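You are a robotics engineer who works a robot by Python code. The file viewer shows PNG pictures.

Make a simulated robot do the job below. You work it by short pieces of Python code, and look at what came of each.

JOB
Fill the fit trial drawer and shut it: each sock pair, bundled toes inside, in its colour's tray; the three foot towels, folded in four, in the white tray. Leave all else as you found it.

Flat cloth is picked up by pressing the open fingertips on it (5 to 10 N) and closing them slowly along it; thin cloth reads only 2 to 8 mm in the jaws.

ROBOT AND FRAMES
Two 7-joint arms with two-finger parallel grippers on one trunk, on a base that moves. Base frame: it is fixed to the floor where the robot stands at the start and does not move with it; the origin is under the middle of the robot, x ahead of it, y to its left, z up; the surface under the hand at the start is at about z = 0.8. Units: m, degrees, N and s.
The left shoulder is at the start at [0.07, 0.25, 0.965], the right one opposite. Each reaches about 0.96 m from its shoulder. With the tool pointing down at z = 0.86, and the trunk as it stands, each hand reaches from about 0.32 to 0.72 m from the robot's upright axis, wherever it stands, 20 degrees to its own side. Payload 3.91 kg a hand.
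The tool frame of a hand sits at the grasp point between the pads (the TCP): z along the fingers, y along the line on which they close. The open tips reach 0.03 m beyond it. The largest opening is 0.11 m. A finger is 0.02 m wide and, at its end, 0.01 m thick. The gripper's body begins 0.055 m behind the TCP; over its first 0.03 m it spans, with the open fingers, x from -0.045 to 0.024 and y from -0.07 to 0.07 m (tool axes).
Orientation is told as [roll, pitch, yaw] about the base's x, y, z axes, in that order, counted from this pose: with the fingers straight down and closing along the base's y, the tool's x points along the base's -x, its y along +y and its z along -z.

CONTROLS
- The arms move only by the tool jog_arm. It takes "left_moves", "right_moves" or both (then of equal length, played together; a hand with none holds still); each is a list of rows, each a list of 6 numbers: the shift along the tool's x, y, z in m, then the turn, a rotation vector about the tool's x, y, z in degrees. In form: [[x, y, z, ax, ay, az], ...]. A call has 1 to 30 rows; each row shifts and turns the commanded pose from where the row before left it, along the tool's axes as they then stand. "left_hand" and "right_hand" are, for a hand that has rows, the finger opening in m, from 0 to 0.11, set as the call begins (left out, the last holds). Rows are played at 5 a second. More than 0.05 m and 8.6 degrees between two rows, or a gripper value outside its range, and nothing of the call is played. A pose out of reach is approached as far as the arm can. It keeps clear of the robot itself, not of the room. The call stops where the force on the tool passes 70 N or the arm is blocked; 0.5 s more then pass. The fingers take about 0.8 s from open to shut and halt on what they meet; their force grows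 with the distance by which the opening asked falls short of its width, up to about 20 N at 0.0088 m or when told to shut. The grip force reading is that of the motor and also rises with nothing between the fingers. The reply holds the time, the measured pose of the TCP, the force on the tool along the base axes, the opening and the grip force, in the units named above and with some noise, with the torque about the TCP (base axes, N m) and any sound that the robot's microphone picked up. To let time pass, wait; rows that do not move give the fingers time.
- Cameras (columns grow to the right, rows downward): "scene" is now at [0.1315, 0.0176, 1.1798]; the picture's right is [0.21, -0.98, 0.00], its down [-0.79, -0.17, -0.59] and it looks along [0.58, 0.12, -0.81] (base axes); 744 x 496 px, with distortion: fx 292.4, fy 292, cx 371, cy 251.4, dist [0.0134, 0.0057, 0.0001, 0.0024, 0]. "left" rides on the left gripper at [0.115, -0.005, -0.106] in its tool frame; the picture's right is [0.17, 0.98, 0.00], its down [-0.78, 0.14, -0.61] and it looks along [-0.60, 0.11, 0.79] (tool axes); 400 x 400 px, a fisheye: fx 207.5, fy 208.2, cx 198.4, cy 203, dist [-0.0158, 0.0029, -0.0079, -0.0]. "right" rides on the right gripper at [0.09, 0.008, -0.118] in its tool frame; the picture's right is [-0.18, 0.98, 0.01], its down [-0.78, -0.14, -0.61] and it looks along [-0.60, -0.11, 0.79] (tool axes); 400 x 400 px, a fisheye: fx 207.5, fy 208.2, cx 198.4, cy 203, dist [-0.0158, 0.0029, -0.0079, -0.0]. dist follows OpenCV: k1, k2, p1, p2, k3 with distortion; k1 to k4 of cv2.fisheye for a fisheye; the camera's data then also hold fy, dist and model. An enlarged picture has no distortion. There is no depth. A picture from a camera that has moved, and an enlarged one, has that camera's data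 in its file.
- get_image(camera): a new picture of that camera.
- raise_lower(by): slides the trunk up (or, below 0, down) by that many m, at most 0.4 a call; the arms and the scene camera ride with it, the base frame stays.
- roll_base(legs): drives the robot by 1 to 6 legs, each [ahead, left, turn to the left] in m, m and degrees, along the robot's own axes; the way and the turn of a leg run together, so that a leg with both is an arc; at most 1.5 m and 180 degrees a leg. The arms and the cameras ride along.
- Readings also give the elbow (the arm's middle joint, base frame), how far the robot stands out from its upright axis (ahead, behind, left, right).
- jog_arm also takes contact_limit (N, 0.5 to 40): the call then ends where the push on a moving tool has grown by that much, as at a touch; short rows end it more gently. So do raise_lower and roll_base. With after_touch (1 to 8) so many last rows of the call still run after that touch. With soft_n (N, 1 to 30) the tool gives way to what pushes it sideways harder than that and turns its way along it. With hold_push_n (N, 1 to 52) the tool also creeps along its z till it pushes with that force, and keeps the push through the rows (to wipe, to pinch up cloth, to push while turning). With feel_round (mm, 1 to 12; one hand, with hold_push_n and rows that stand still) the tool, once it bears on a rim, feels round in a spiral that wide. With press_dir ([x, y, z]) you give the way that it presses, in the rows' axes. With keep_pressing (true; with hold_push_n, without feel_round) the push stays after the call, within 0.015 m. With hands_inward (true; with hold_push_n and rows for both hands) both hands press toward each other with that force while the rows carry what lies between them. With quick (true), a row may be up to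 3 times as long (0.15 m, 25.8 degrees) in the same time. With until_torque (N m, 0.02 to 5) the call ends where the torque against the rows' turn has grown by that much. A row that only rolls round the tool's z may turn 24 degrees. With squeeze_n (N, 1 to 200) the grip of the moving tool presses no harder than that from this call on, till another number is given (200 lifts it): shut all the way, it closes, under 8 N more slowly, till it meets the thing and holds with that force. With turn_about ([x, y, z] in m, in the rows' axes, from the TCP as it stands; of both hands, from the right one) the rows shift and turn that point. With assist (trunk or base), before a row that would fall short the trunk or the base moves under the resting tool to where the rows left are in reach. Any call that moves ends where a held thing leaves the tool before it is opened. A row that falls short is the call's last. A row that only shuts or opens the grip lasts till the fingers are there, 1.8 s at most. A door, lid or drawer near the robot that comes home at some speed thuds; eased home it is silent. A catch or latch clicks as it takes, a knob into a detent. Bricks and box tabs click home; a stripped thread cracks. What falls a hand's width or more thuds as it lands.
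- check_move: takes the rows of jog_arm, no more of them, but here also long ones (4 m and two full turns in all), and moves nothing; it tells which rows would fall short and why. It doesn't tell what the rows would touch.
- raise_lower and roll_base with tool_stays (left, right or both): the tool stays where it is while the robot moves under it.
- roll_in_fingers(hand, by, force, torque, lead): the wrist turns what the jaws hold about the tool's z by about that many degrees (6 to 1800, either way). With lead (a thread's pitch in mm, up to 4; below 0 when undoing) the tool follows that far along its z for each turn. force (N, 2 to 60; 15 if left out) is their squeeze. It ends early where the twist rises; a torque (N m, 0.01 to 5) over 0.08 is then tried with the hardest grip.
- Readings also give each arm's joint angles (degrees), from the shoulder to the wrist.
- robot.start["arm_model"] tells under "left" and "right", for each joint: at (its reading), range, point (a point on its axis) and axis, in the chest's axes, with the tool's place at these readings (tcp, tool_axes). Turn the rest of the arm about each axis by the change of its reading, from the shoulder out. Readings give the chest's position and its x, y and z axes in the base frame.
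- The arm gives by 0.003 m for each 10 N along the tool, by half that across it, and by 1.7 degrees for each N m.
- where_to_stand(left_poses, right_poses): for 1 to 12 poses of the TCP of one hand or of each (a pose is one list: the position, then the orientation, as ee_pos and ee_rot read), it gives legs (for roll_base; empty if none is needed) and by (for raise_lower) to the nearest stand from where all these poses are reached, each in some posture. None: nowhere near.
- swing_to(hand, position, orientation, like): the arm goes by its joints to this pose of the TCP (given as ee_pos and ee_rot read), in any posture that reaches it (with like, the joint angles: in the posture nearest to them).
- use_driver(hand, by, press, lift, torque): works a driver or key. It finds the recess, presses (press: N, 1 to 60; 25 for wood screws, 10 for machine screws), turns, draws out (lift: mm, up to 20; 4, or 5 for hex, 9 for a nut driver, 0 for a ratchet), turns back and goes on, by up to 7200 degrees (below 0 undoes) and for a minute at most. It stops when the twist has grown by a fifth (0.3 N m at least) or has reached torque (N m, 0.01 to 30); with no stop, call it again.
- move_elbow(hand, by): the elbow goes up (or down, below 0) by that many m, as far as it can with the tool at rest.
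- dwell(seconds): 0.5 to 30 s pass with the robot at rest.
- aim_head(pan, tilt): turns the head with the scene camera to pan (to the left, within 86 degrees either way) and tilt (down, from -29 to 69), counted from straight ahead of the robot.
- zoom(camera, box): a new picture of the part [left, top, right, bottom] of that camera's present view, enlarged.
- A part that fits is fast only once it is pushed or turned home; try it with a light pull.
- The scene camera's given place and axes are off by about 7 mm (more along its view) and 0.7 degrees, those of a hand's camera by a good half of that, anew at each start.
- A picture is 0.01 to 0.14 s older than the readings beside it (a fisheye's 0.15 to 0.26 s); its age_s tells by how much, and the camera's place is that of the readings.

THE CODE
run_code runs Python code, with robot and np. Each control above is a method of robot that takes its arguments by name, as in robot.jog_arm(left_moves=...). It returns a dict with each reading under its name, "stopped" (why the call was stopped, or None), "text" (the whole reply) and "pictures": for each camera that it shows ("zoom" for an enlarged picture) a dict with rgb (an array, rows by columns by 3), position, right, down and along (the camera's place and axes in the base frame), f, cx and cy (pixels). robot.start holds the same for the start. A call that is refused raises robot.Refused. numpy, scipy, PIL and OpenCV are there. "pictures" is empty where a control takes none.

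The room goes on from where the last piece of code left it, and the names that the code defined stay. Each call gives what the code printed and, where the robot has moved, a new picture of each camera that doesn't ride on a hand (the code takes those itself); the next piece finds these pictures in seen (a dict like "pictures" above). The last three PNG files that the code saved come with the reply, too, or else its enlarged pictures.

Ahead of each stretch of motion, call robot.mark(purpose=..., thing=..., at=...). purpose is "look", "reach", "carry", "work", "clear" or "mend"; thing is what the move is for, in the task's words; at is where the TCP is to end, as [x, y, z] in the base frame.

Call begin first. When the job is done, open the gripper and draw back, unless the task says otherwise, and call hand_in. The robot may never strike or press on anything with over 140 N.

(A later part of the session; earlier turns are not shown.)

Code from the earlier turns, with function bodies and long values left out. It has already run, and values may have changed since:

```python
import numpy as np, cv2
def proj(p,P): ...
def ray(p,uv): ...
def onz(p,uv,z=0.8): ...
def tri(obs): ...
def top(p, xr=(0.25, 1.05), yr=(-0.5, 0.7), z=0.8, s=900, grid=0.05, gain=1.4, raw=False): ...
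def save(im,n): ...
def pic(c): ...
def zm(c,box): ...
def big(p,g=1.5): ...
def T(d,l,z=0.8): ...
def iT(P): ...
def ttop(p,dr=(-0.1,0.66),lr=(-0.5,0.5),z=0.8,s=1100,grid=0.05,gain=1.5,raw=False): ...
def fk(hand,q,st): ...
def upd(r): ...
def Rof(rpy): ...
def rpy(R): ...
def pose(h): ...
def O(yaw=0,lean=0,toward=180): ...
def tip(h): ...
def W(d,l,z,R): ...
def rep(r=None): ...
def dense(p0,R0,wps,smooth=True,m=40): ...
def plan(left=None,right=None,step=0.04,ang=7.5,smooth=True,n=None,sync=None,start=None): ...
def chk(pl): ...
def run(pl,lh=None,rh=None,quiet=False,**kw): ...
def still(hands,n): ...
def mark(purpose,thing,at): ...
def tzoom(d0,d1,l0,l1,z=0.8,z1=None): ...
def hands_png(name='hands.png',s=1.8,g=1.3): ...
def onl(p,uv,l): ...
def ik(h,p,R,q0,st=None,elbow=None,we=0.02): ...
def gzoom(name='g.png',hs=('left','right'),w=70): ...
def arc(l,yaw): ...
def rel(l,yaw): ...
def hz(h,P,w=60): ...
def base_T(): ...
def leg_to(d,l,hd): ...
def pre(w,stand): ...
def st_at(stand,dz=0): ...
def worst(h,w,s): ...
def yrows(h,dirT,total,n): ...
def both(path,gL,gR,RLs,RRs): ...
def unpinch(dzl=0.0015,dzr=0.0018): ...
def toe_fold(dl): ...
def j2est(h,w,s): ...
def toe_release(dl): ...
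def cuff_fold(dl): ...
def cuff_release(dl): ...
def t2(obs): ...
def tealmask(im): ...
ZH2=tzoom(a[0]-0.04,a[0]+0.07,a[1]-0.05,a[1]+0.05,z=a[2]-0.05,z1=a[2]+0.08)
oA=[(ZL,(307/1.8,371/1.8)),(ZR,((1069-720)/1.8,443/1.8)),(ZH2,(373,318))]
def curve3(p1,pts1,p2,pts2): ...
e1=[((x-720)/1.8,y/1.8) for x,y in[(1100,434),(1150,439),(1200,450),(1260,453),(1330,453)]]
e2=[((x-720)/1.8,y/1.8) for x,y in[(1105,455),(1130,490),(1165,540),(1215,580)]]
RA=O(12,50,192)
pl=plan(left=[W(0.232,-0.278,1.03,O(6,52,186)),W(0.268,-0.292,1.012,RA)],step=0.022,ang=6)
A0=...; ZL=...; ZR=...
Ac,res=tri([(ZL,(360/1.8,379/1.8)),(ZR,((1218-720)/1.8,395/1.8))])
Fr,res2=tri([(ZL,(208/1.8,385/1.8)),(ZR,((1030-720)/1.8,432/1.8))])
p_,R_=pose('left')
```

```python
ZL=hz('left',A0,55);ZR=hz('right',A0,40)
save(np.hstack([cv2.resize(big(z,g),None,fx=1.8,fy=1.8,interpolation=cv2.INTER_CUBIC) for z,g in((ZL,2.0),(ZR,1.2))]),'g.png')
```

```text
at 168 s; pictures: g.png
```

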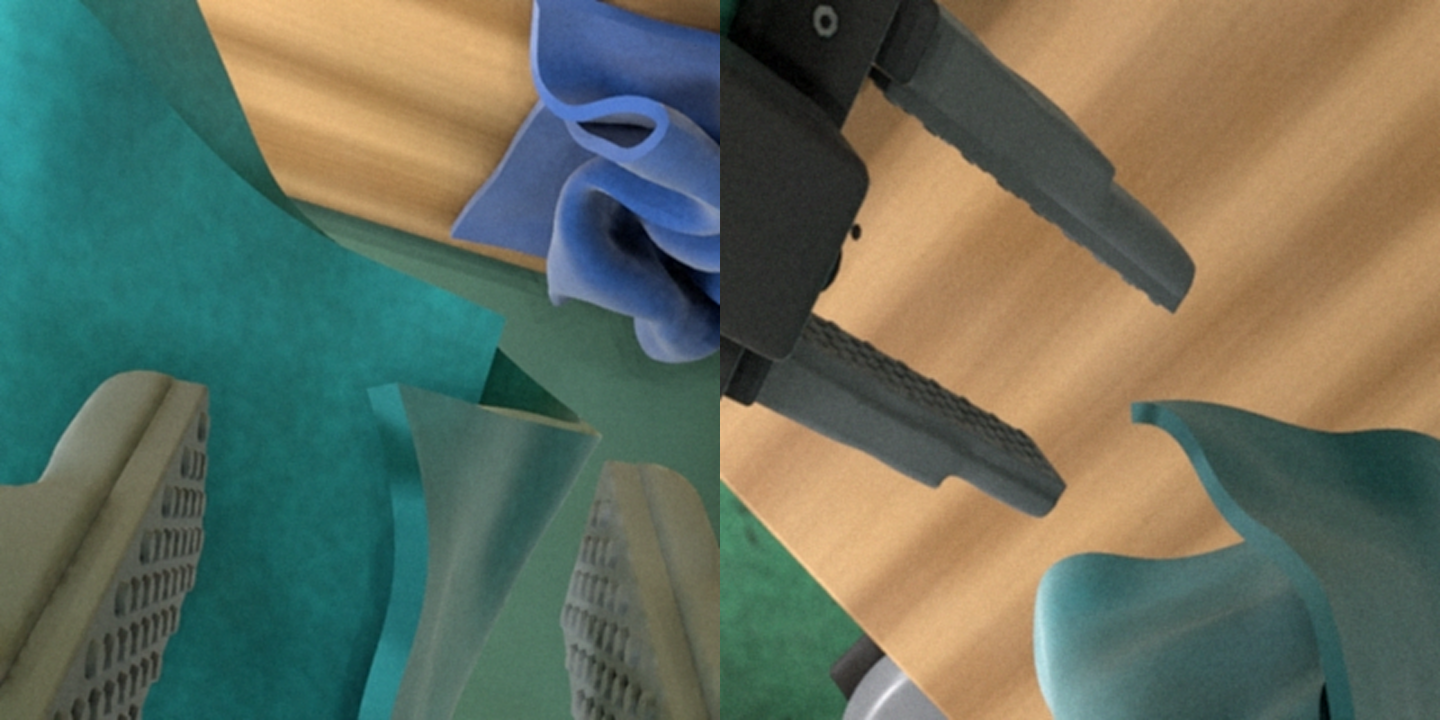

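```python
r=upd(robot.dwell(seconds=3.0))
ims=[];ims2=[]
c=proj(pic('right'),A0)[0];c2=proj(pic('left'),A0)[0]
for i in range(4):
    r=upd(robot.dwell(seconds=0.5))
    z=zm('right',[c[0]-30,c[1]-30,c[0]+30,c[1]+30]);z2=zm('left',[c2[0]-45,c2[1]-45,c2[0]+45,c2[1]+45])
    ims.append(cv2.resize(z['rgb'],(330,330)));ims2.append(cv2.resize(big(z2,2),(330,330)));print(r['t'])
save(np.vstack([np.hstack(ims),np.hstack(ims2)]),'a.png')
```

```text
171.6
173.4
175.1
177.0
at 178 s; pictures: scene, a.png
```

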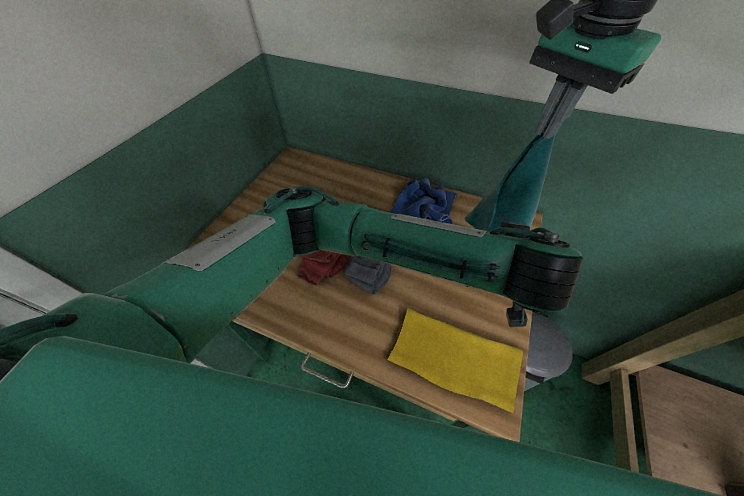

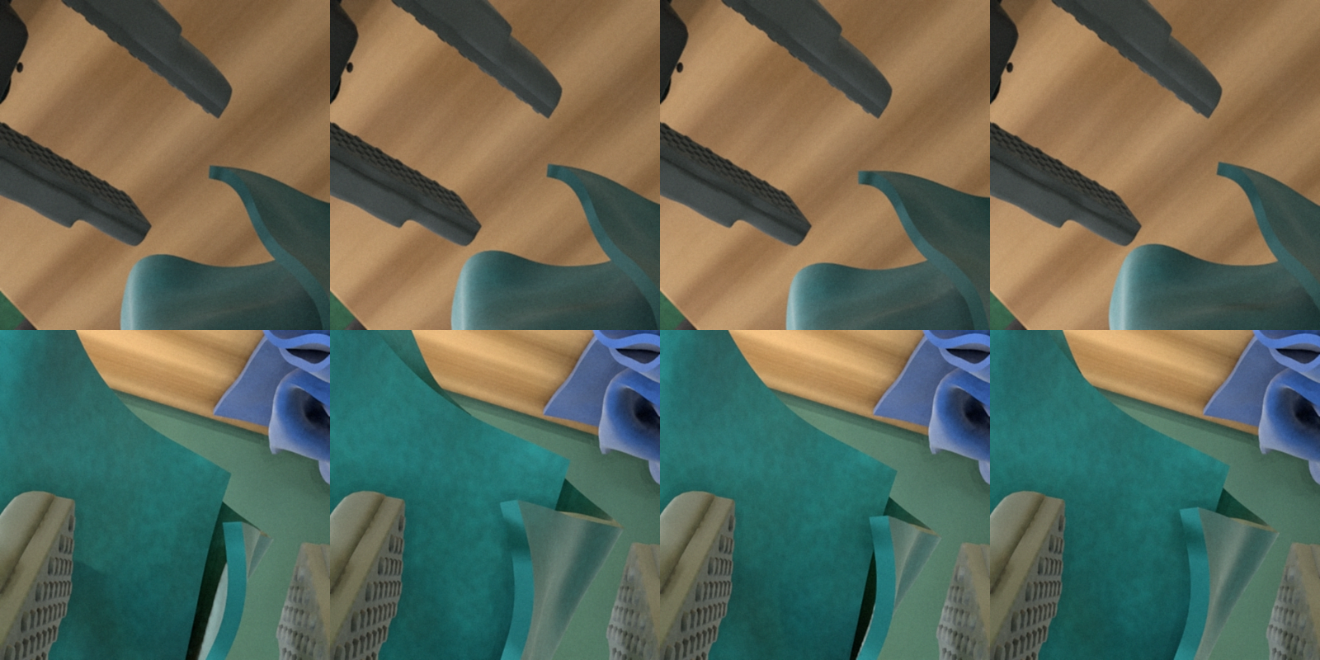

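```python
k=400/330
Ac,res=tri([(z2,(208*k,182*k)),(z,(215*k,171*k))])
p_,R_=pose('left');ct=R_.T@(Ac-p_);print('corner in tool',np.round(ct,4),res,iT(Ac))
# bias seen on the fingertip: +0.003 in x, +0.005 in z
ct=ct-np.array([0.003,0,0.004])
want=np.array([0.008,0.0,0.03-0.024])
sh=ct-want;print(np.round(sh,4))
tgt=(p_+R_@sh,R_);print(iT(tgt[0]+0.03*R_[:,2]))
pl=plan(left=[tgt],step=0.012)
if chk(pl) and np.linalg.norm(sh)<0.06:
    r=run(pl,quiet=True)
    r=run(still(['left'],2),lh=0.0,squeeze_n=17)
    ZL=hz('left',tip('left'),55);ZR=hz('right',tip('left'),40)
    save(np.hstack([cv2.resize(big(z_,g),None,fx=1.8,fy=1.8,interpolation=cv2.INTER_CUBIC) for z_,g in((ZL,2.0),(ZR,1.2))]),'g.png')
```

```text
corner in tool [0.0064 0.0057 0.0591] [np.float64(0.0029550780710889406), np.float64(0.0029550780710890416)] [ 0.2854 -0.283   0.9886]
[-0.0046  0.0057  0.0491]
[ 0.3073 -0.2784  0.9843]
check 6 rows: every row is in reach
left tip [ 0.3065 -0.2788  0.9838] rpyT [  0.1 -50.1  11.8] gap 0.0029 gf 19.8 F [0.2, -0.2, 0.4] elb [0.1147 0.0532 1.0769] q [65.2, 0.1, -85.7, 102.4, 15.3, -104.3, 90.2]
right tip [ 0.335  -0.2992  1.2004] rpyT [  0.3  -0.1 -30. ] gap 0.0026 gf 17.1 F [0.2, -0.1, -0.3] elb [ 0.1865 -0.638   1.3719] q [112.4, 34.9, -94.3, 94.7, 108.7, -96.7, 100.3]
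t 181.9 base [-0.2751 -0.2495] 10.1 chest z 1.2433
  > left joints allow a turn about the tool's z of: [260.0, -120.0]
at 182 s; pictures: scene, g.png
```

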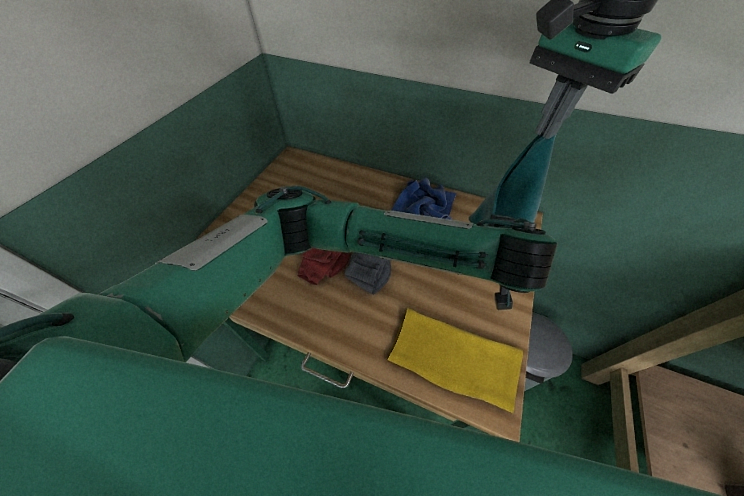

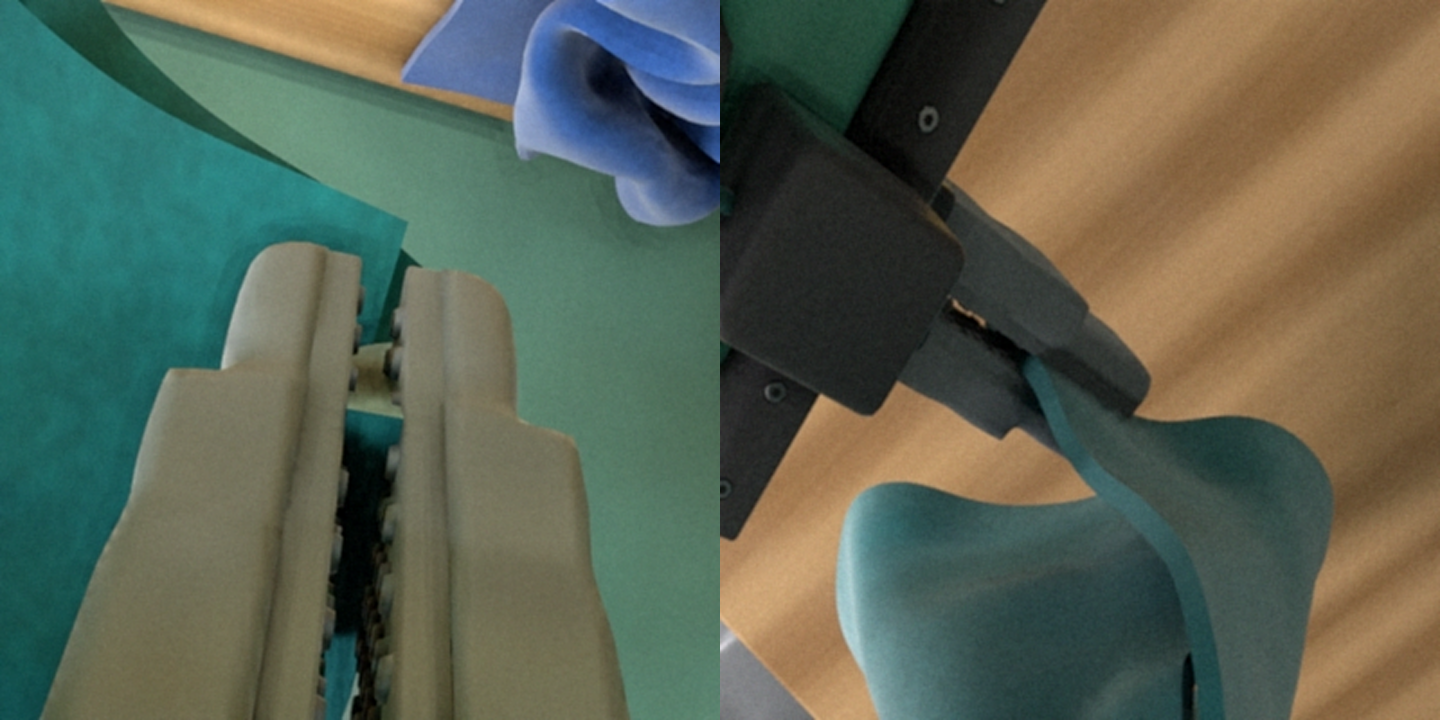

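```python
a0=iT(tip('left'));b0=iT(tip('right'));m0=(a0+b0)/2;m1=np.array([0.37,-0.29,1.10])
wl=[];wr=[]
for t in(0.2,0.4,0.6,0.8,1.0):
    phi=np.radians(81*(1-t));hd=np.radians(145+(90-145)*min(1,t*1.3));dist=0.219+(0.24-0.219)*t
    v=np.array([np.cos(phi)*np.cos(hd),np.cos(phi)*np.sin(hd),-np.sin(phi)])*dist/2
    m=m0+(m1-m0)*t
    yl=12+(-90-12)*t
    wl.append(W(*(m+v),O(yl,50*(1-t),yl+180)));wr.append(W(*(m-v),O(-30+120*t)))
pl=plan(left=wl,right=wr,step=0.02,ang=6)
if chk(pl):
    mark('work','teal foot towel, spread',wl[-1][0])
    r=run(pl)
    ZH=tzoom(0.3,0.44,-0.45,-0.13,z=0.8,z1=1.12);save(big(ZH,1.7),'a.png')
    L,R=hands_png()
```

```text
check 21 rows: every row is in reach
left tip [ 0.3706 -0.1696  1.0999] rpyT [  0.2   0.  -89.8] gap 0.0029 gf 20.1 F [0.5, 0.4, -0.4] elb [0.1386 0.1145 1.2448] q [89.6, 8.1, -76.8, 73.5, 85.4, -102.2, -35.2]
right tip [ 0.3694 -0.4102  1.1   ] rpyT [-0.3  0.2 90.1] gap 0.0026 gf 16.4 F [0.3, 1.0, -0.1] elb [ 0.1617 -0.719   1.285 ] q [98.8, 48.7, -90.1, 98.5, 96.1, -95.4, -29.9]
t 186.6 base [-0.2751 -0.2494] 10.1 chest z 1.2427
  > left joints allow a turn about the tool's z of: [130.0, -210.0]
  > right joints allow a turn about the tool's z of: [200.0, -140.0]
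at 187 s; pictures: scene, a.png, hands.png
```

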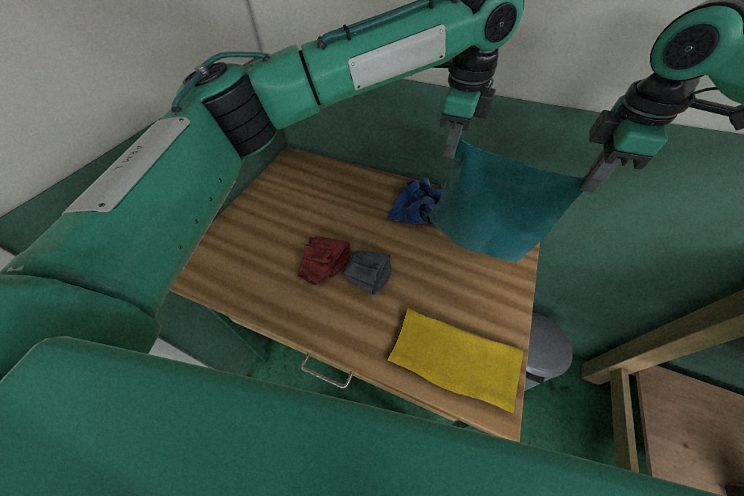

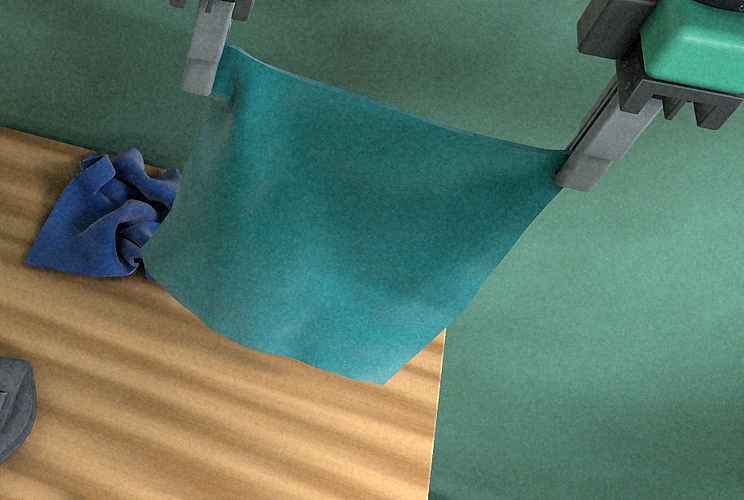

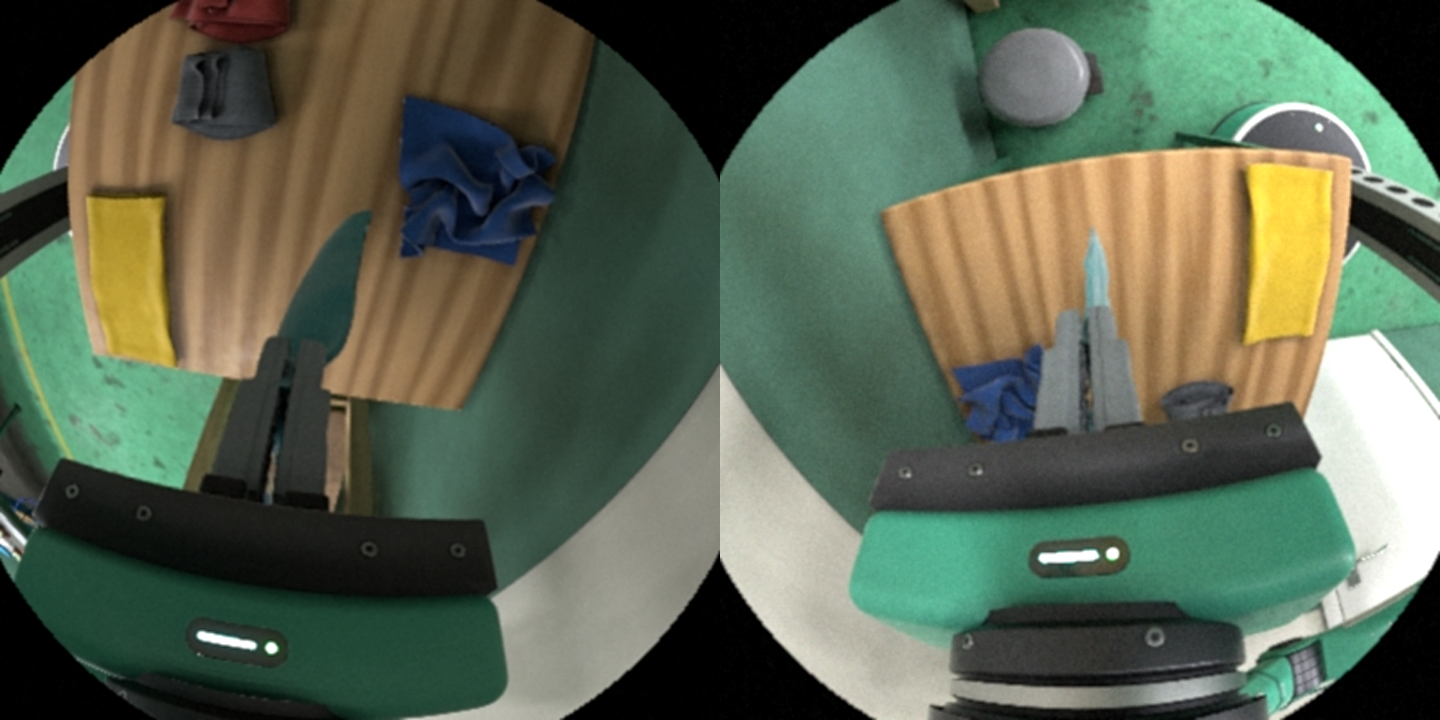

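```python
def two(path,ll,lr,dzl=0.0):
    return dict(left=[W(d,ll,z+dzl,O(-90,abs(ln),0 if ln>=0 else 180)) for d,z,ln in path],right=[W(d,lr,z,O(90,abs(ln),0 if ln>=0 else 180)) for d,z,ln in path])
pl=plan(**two([(0.36,1.06,0),(0.325,1.025,0),(0.265,0.98,-3),(0.21,0.945,-6),(0.172,0.925,-6)],-0.167,-0.415,-0.008),step=0.02)
if chk(pl):
    mark('work','teal foot towel, fold',T(0.172,-0.167,0.95))
    r=run(pl)
    L,R=hands_png()
    save(np.hstack([ttop(q,dr=(0.12,0.42),lr=lr,z=0.806,s=2800,grid=0.02,gain=1.4) for q,lr in((L,(-0.29,-0.1)),(R,(-0.48,-0.29)))]),'a.png')
```

```text
check 16 rows: every row is in reach
left tip [ 0.1718 -0.1668  0.9176] rpyT [  5.6   0.  -90.2] gap 0.0029 gf 19.8 F [0.0, -0.9, 0.0] elb [0.086  0.1995 1.129 ] q [72.4, 21.8, -88.7, 116.0, 67.2, -91.7, -6.8]
right tip [ 0.1718 -0.4152  0.9259] rpyT [-5.6 -0.1 90. ] gap 0.0026 gf 16.7 F [0.6, 2.0, -0.1] elb [ 0.1112 -0.7778  1.2151] q [83.6, 60.0, -101.9, 135.8, 69.2, -79.9, -1.5]
t 190.8 base [-0.2751 -0.2495] 10.1 chest z 1.2428
  > left joints allow a turn about the tool's z of: [170.0, -190.0]
  > right joints allow a turn about the tool's z of: [180.0, -170.0]
at 191 s; pictures: scene, hands.png, a.png
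```

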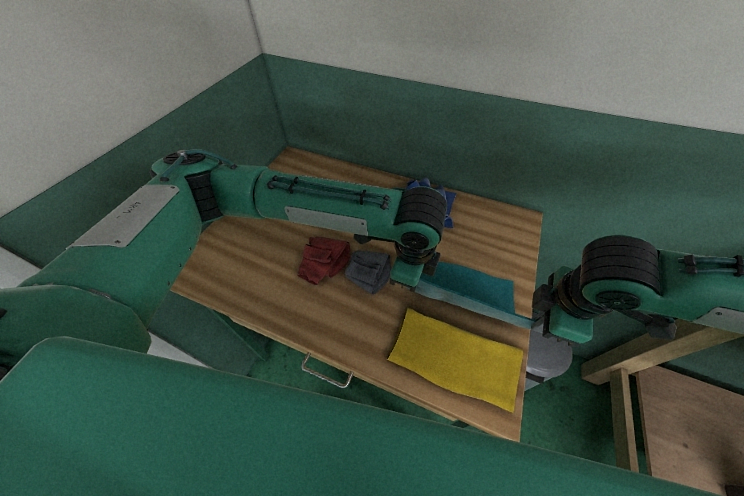

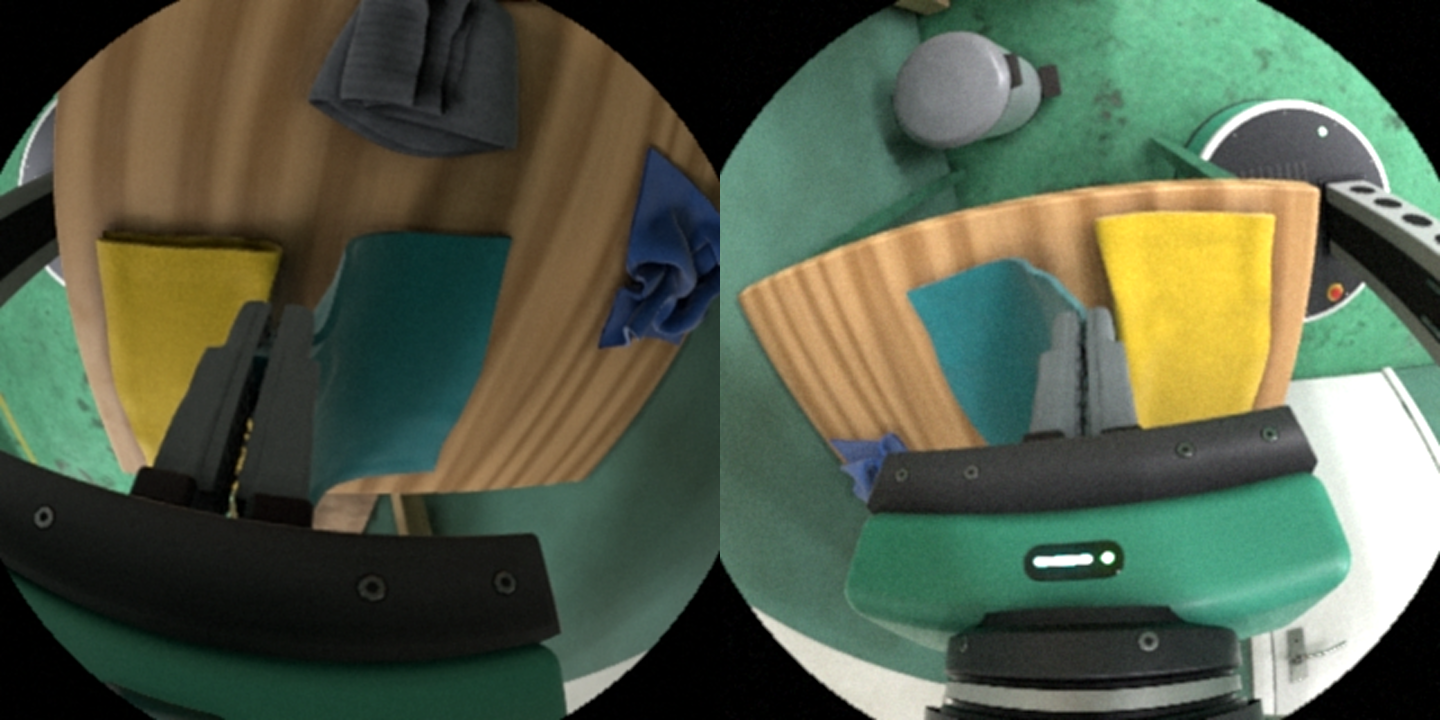

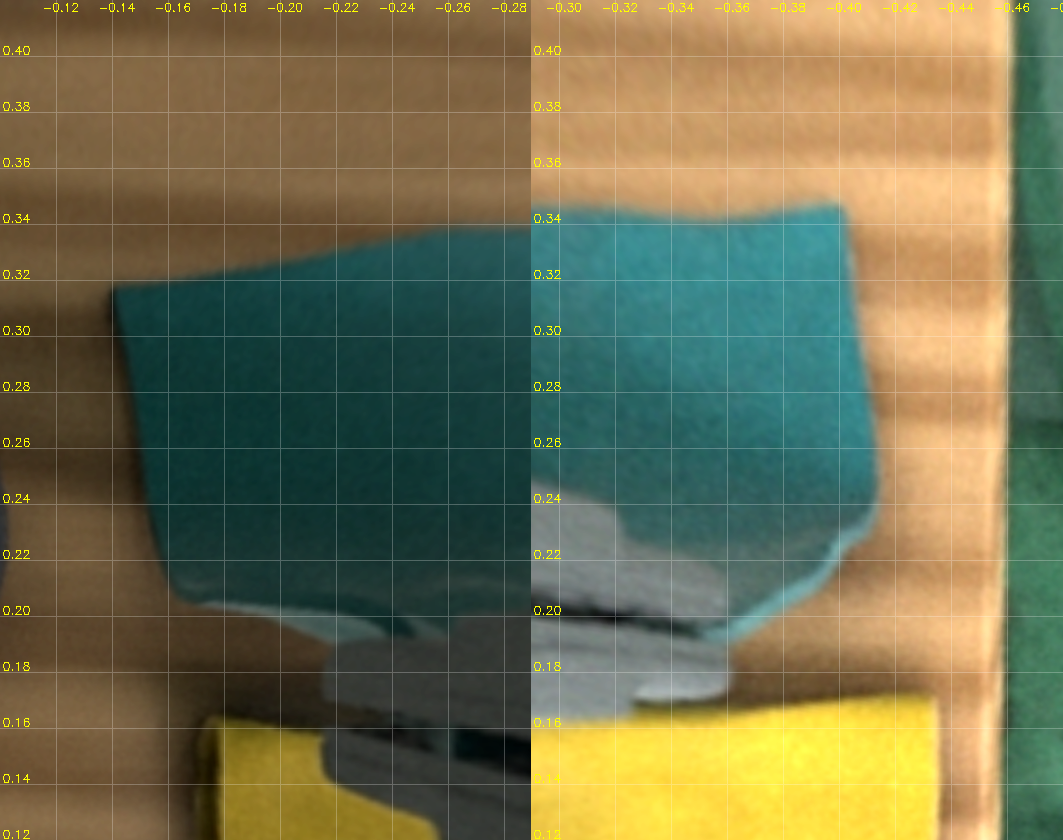

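```python
def foldpath(pathL,pathR,rot):
    return dict(left=[W(d,l,z,O(-90+rot*f,abs(ln),(0 if ln>=0 else 180)+rot*f)) for d,l,z,ln,f in pathL],right=[W(d,l,z,O(90+rot*f,abs(ln),(0 if ln>=0 else 180)+rot*f)) for d,l,z,ln,f in pathR])
w=foldpath([(0.203,-0.163,0.912,8,.3),(0.25,-0.157,0.89,24,.7),(0.282,-0.152,0.852,37,1),(0.295,-0.15,0.824,42,1)],
           [(0.222,-0.409,0.922,8,.3),(0.278,-0.402,0.898,24,.7),(0.315,-0.396,0.857,37,1),(0.329,-0.394,0.827,42,1)],6)
pl=plan(**w,step=0.018,ang=5)
if chk(pl):
    r=run(pl)
    gzoom(w=100)
    Z=tzoom(0.17,0.38,-0.45,-0.11);save(ttop(Z,dr=(0.15,0.40),lr=(-0.46,-0.1),z=0.812,s=2400,grid=0.02),'b.png')
```

```text
check 14 rows: every row is in reach
left tip [ 0.2956 -0.1509  0.8245] rpyT [-41.5  -0.1 -83.9] gap 0.0029 gf 19.9 F [0.4, 0.9, 0.2] elb [0.1219 0.0368 1.091 ] q [67.3, -2.4, -85.3, 38.0, 96.7, -108.5, -51.3]
right tip [ 0.33   -0.3941  0.8278] rpyT [41.9  0.  96. ] gap 0.0026 gf 16.8 F [0.5, 1.0, 0.2] elb [ 0.211  -0.5977  1.142 ] q [74.2, 29.0, -101.2, 60.4, 111.1, -101.1, -55.2]
t 194.1 base [-0.2751 -0.2495] 10.1 chest z 1.2431
  > left joints allow a turn about the tool's z of: [120.0, -220.0]
  > right joints allow a turn about the tool's z of: [240.0, -110.0]
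at 194 s; pictures: scene, g.png, b.png
```

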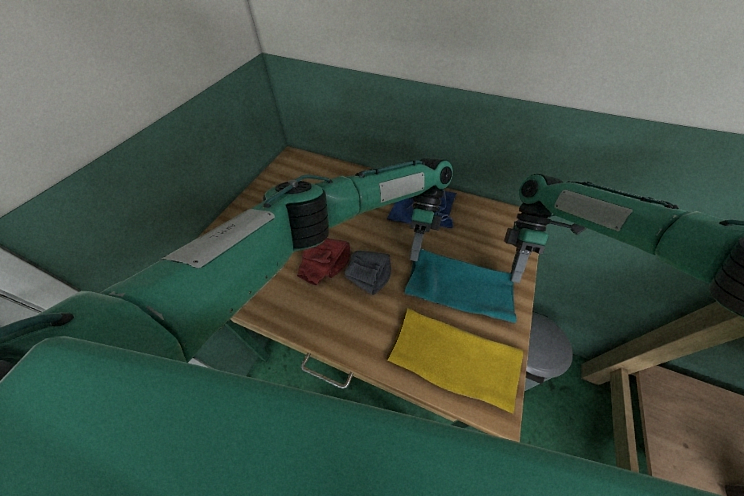

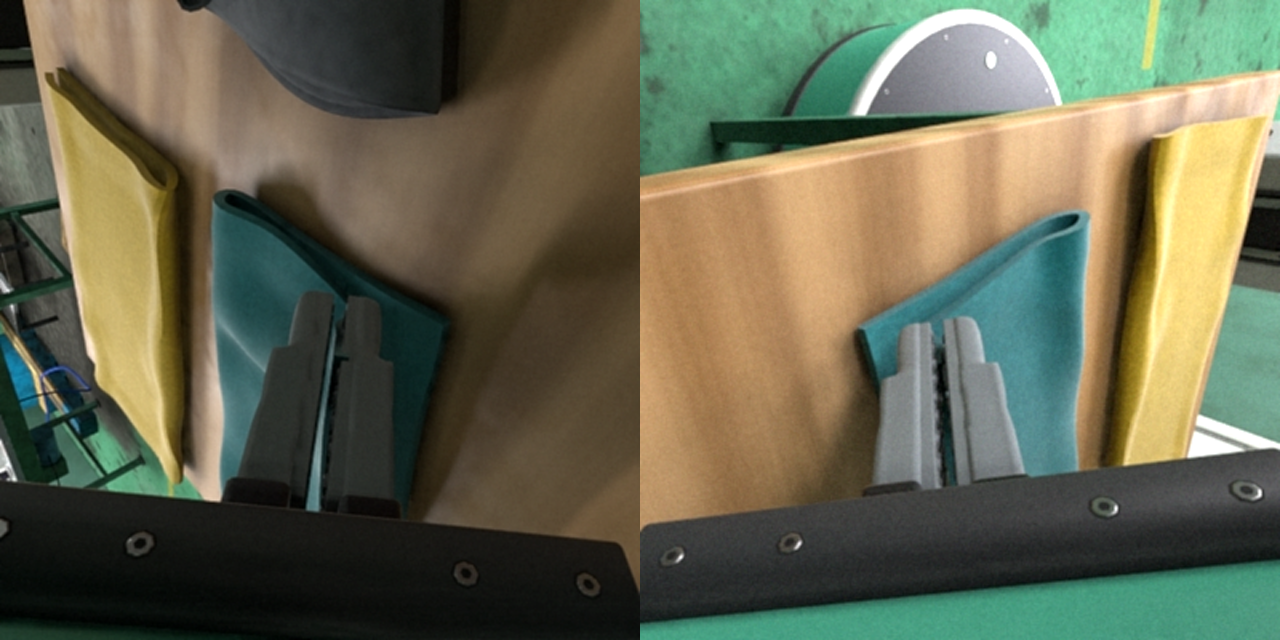

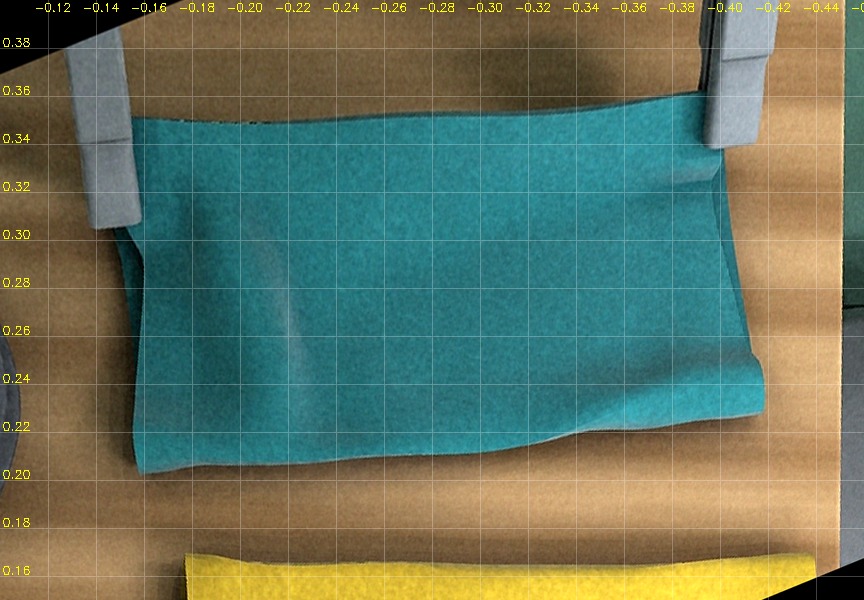

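```python
def gz(h,w=100):
    q=pic(h);c=proj(q,tip(h))[0];return zm(h,[c[0]-w,c[1]-w,c[0]+w,c[1]+w])
gl=gz('left');gr=gz('right')
print('L fold',iT(onz(gl,(214/1.6,200/1.6),0.809)),'corner',iT(onz(gl,(447/1.6,318/1.6),0.804)))
print('R fold',iT(onz(gr,((1089-640)/1.6,216/1.6),0.812)),'corner',iT(onz(gr,((859-640)/1.6,327/1.6),0.808)))
Z=tzoom(0.17,0.38,-0.45,-0.11,z1=0.86);save(big(Z,1.7),'a.png')
print('tips seen',iT([tip('left'),tip('right')]),proj(Z,[tip('left'),tip('right')]))
```

```text
L fold [ 0.2006 -0.16    0.809 ] corner [ 0.3205 -0.1374  0.804 ]
R fold [ 0.2259 -0.4119  0.812 ] corner [ 0.3487 -0.4044  0.808 ]
tips seen [[ 0.2956 -0.1509  0.8245]
 [ 0.33   -0.3941  0.8278]] [[182.96552271 139.74867986]
 [563.56850979 214.4820664 ]]
at 194 s; pictures: a.png
```

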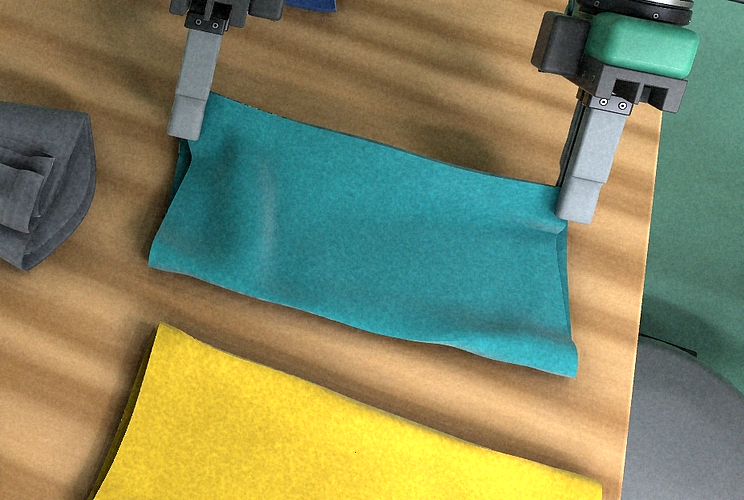

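```python
RLf=O(-84,42,6);RRf=O(96,42,6)
r=run(plan(left=[W(0.286,-0.149,0.824,RLf)],right=[W(0.323,-0.395,0.827,RRf)],step=0.01),quiet=True)
mark('clear','teal foot towel',T(0.35,-0.15,0.9))
r=run(plan(left=[W(0.292,-0.148,0.831,RLf),W(0.325,-0.143,0.85,RLf),W(0.345,-0.138,0.885,O(-85,32,6))],right=[W(0.329,-0.395,0.834,RRf),W(0.358,-0.393,0.852,RRf),W(0.378,-0.385,0.887,O(95,32,6))],step=0.014),lh=0.025,rh=0.025,quiet=True)
mark('reach','blue foot towel',T(0.455,-0.05,0.86))
pl=plan(left=[W(0.41,-0.07,0.905,O(-88,12,0)),W(0.445,-0.045,0.875,O(-90))],right=[W(0.42,-0.30,0.915,O(92,12,0)),W(0.455,-0.225,0.885,O(90))],step=0.03)
if chk(pl):
    r=run(pl,lh=0.036,rh=0.036)
    Z=tzoom(0.17,0.38,-0.45,-0.11);save(ttop(Z,dr=(0.15,0.40),lr=(-0.46,-0.1),z=0.812,s=2400,grid=0.02),'b.png')
    ZL=hz('left',T(0.46,-0.06,0.81),70);ZR=hz('right',T(0.48,-0.19,0.81),60)
    save(np.hstack([cv2.resize(big(z_,g),None,fx=1.8,fy=1.8,interpolation=cv2.INTER_CUBIC) for z_,g in((ZL,1.8),(ZR,1.4))]),'g.png')
    ZB=tzoom(0.41,0.60,-0.24,-0.01,z1=0.86);save(big(ZB,2.2),'a.png')
```

```text
check 8 rows: every row is in reach
left tip [ 0.4452 -0.0452  0.876 ] rpyT [  0.2   0.3 -90. ] gap 0.036 gf 0.2 F [0.3, 0.7, 0.0] elb [0.1214 0.1372 1.1559] q [77.1, 11.7, -88.5, 54.4, 79.8, -81.6, -56.8]
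right tip [ 0.4569 -0.2249  0.8849] rpyT [-0.1 -0.1 89.7] gap 0.0357 gf 0.0 F [0.2, 0.3, 0.3] elb [ 0.2364 -0.5156  1.1959] q [83.4, 17.4, -100.1, 63.4, 89.5, -76.0, -33.0]
t 200.2 base [-0.2751 -0.2494] 10.1 chest z 1.2431
  > left joints allow a turn about the tool's z of: [110.0, -230.0]
  > right joints allow a turn about the tool's z of: [200.0, -130.0]
at 200 s; pictures: scene, b.png, g.png, a.png
```

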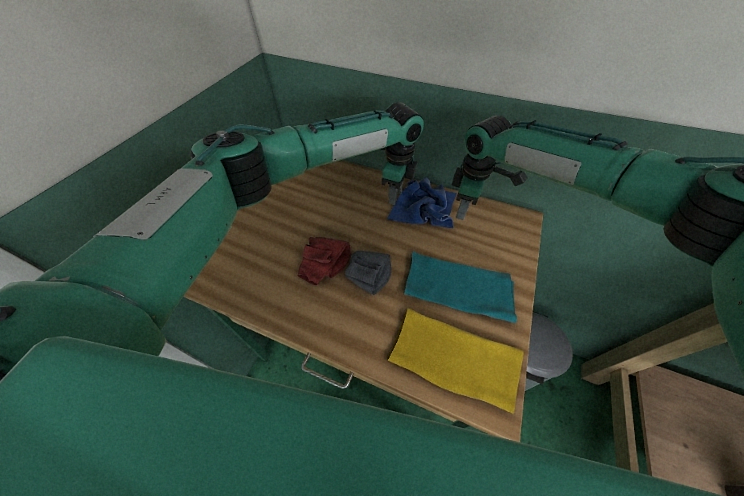

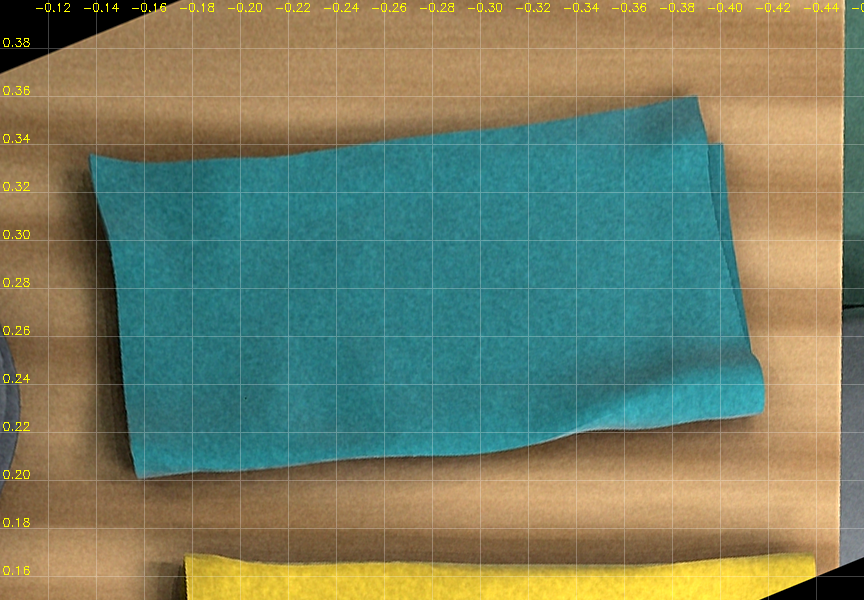

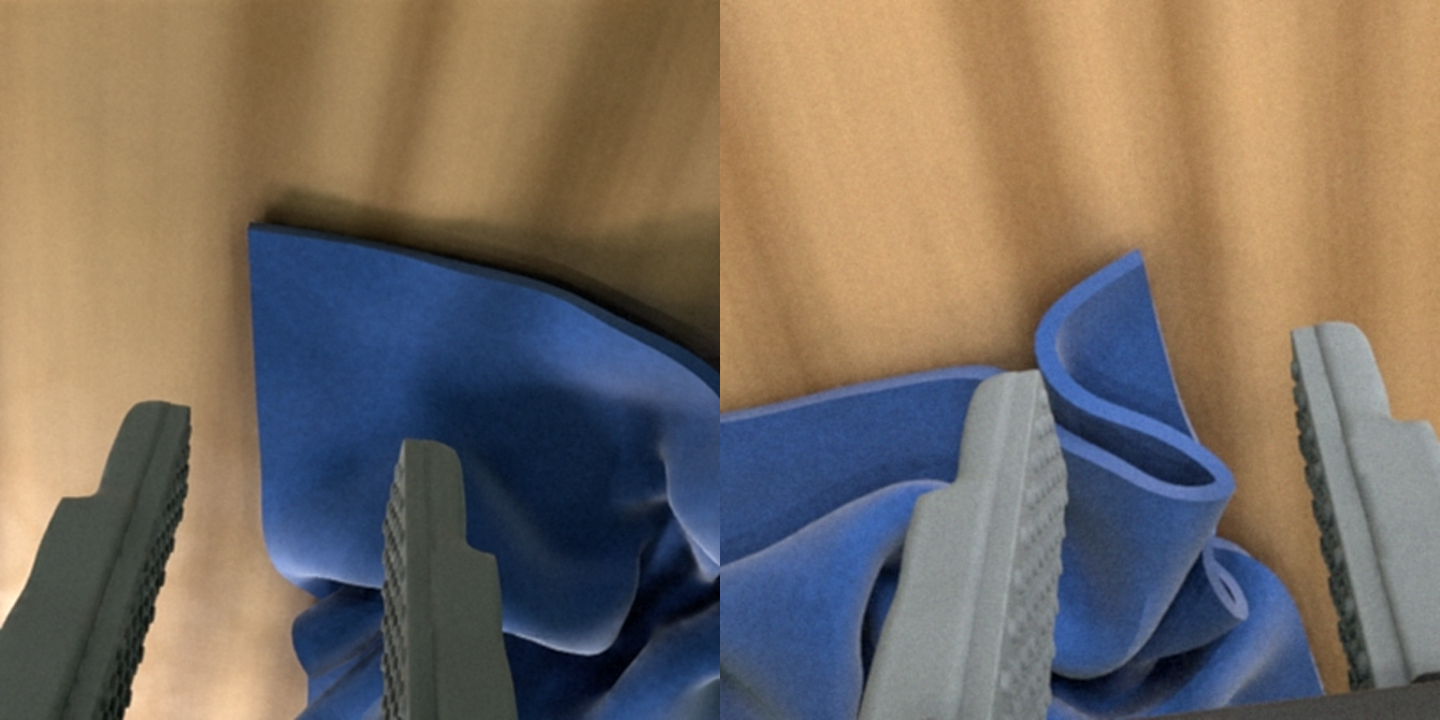

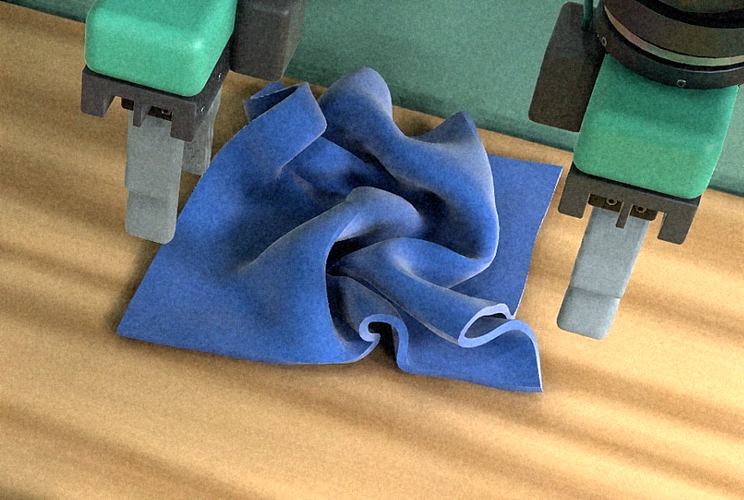

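```python
print('R corner',t2([(ZR,((1138-720)/1.8,254/1.8)),(ZB,(541,389))]))
print('L corner',t2([(ZL,(249/1.8,230/1.8)),(ZB,(117,332))]),iT(onz(ZL,(249/1.8,230/1.8),0.804)))
e1=[((x-720)/1.8,y/1.8) for x,y in[(1100,279),(1065,305),(1045,345),(1062,390),(1120,415),(1190,445),(1226,485)]]
print(curve3(ZR,e1,ZB,[(541,389),(539,362),(534,338),(520,324),(500,329),(480,340),(464,343),(463,333),(478,316)]))
save(np.hstack([ttop(q,dr=(0.40,0.56),lr=lr,z=zz,s=4500,grid=0.02,gain=1.5) for q,lr,zz in((ZL,(-0.11,0.0),0.804),(ZR,(-0.25,-0.13),0.808))]),'a.png')
```

```text
R corner (array([ 0.4637, -0.2196,  0.8085]), array([0.0008, 0.0008]))
L corner (array([ 0.4264, -0.0279,  0.8038]), array([0.0007, 0.0007])) [ 0.426  -0.0272  0.804 ]
[[ 4.726e-01 -2.165e-01  8.122e-01  1.000e-04]
 [ 4.808e-01 -2.128e-01  8.142e-01  0.000e+00]
 [ 4.864e-01 -2.062e-01  8.179e-01  1.000e-04]
 [ 4.885e-01 -1.848e-01  7.999e-01  0.000e+00]
 [ 4.746e-01 -1.836e-01  8.131e-01  0.000e+00]
 [ 4.593e-01 -1.820e-01  8.274e-01  0.000e+00]
 [ 4.525e-01 -1.815e-01  8.434e-01  0.000e+00]]
at 200 s; pictures: a.png
```

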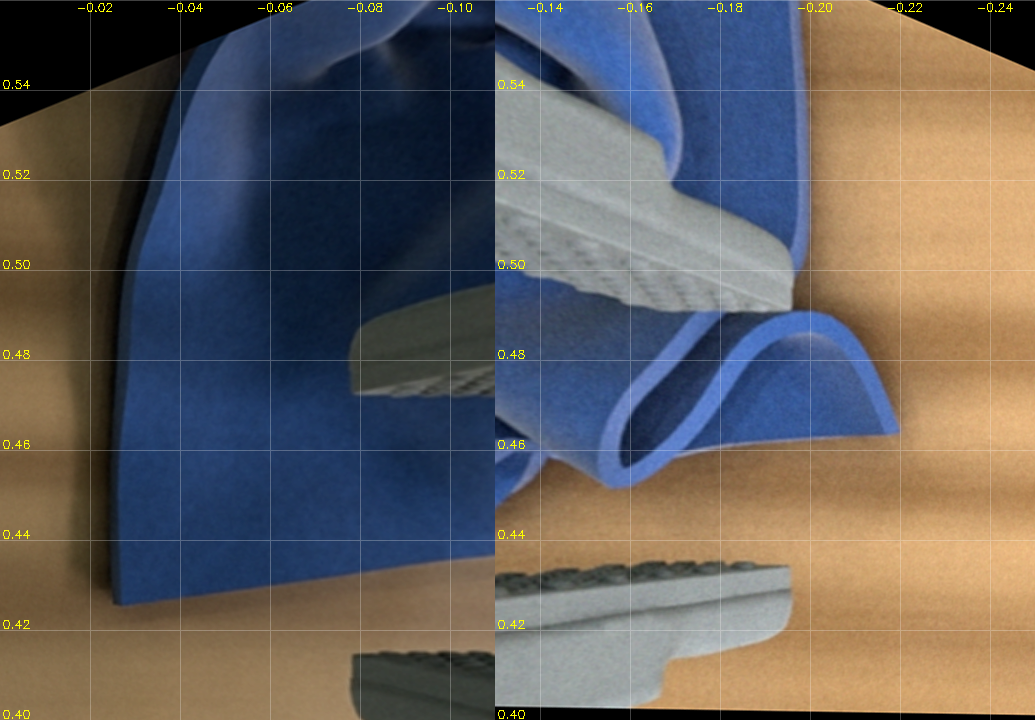

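```python
RLb=O(-83);RRb=O(98,12,188)
mark('reach','blue foot towel, corners',T(0.4535,-0.046,0.835))
pl=plan(left=[W(0.451,-0.046,0.85,RLb),W(0.4535,-0.046,0.825,RLb),W(0.4535,-0.046,0.8045,RLb)],right=[W(0.448,-0.228,0.84,RRb),W(0.458,-0.218,0.817,RRb),W(0.473,-0.205,0.8095,RRb)],step=0.015)
if chk(pl):
    r=run(pl,rh=0.0,squeeze_n=200,quiet=True)
    r=run(still(['left','right'],5),hold_push_n=3)
    gzoom(w=60)
    ZB=tzoom(0.41,0.60,-0.24,-0.01,z1=0.86);save(big(ZB,2.2),'a.png')
```

```text
check 8 rows: every row is in reach
left tip [ 0.4533 -0.046   0.8027] rpyT [  0.   -0.3 -83.2] gap 0.036 gf 0.0 F [0.1, 0.5, 2.6] elb [0.1209 0.1014 1.118 ] q [71.4, 6.7, -88.0, 42.9, 77.5, -76.0, -56.0]
right tip [ 0.4733 -0.2053  0.8072] rpyT [-11.8   0.   97.9] gap 0.0 gf 15.6 F [-0.4, 0.7, 3.9] elb [ 0.2308 -0.4996  1.158 ] q [78.0, 14.8, -104.3, 62.2, 76.9, -62.1, -34.2]
t 203.5 base [-0.2751 -0.2494] 10.1 chest z 1.2439
  > left joints allow a turn about the tool's z of: [110.0, -230.0]
  > right joints allow a turn about the tool's z of: [210.0, -130.0]
at 203 s; pictures: scene, g.png, a.png
```

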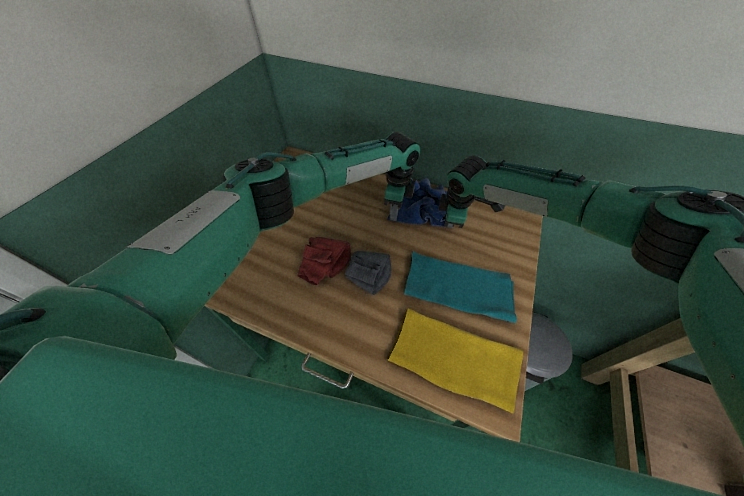

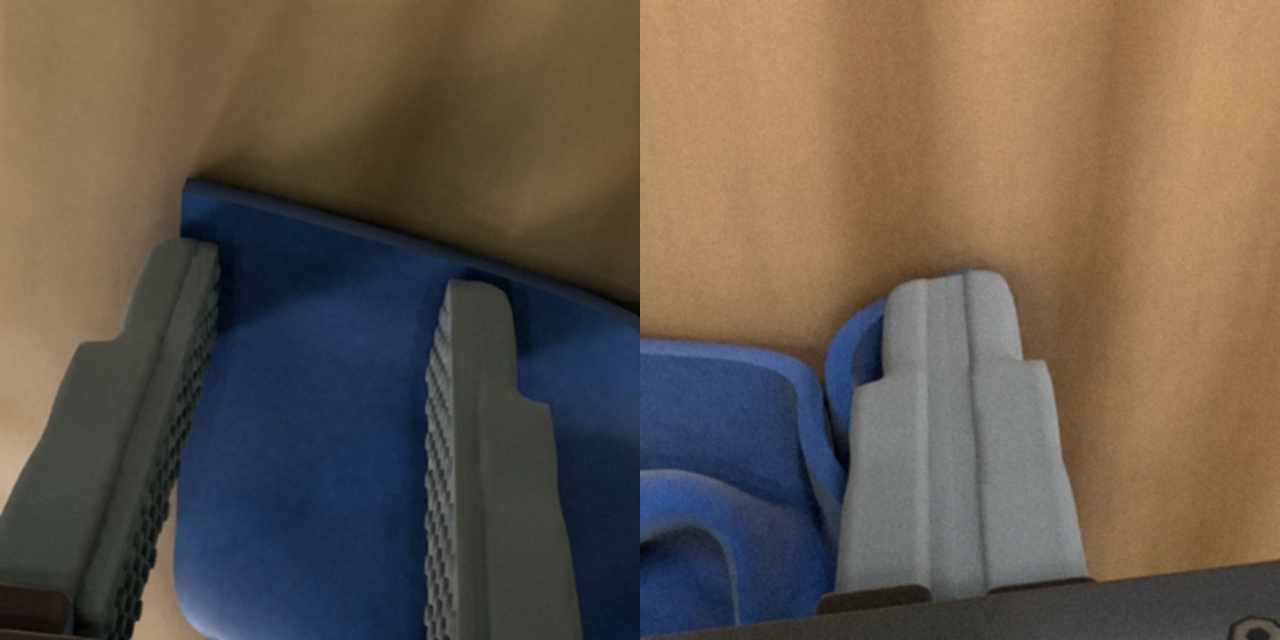

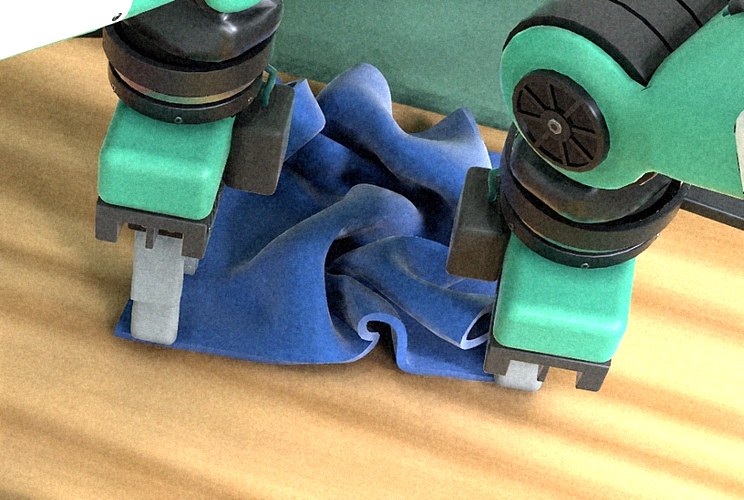

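```python
g=iT(tip('right'))
r=run(plan(right=[W(g[0]-0.002,g[1],g[2]+0.0035,RRb)],n=2),rh=0.038,quiet=True)
gzoom('g0.png',hs=('right',),w=60)
r=run(plan(right=[W(g[0]-0.002,g[1],0.807,O(98))],n=3))
gzoom(hs=('right',),w=60)
ZB=tzoom(0.41,0.60,-0.24,-0.01,z1=0.86);save(big(ZB,2.2),'a.png')
```

```text
left tip [ 0.4534 -0.0459  0.8027] rpyT [  0.   -0.3 -83.2] gap 0.036 gf 0.0 F [-0.3, 0.1, 2.3] elb [0.1209 0.1015 1.117 ] q [71.4, 6.7, -88.0, 42.9, 77.5, -76.0, -56.0]
right tip [ 0.471  -0.2054  0.8073] rpyT [-0.1  0.  98. ] gap 0.0377 gf 0.0 F [0.8, 0.0, 4.9] elb [ 0.2282 -0.4649  1.1471] q [76.3, 9.9, -100.0, 49.0, 87.4, -71.6, -47.2]
t 205.3 base [-0.2752 -0.2495] 10.1 chest z 1.2439
  > right joints allow a turn about the tool's z of: [220.0, -120.0]
at 205 s; pictures: scene, g0.png, g.png, a.png
```

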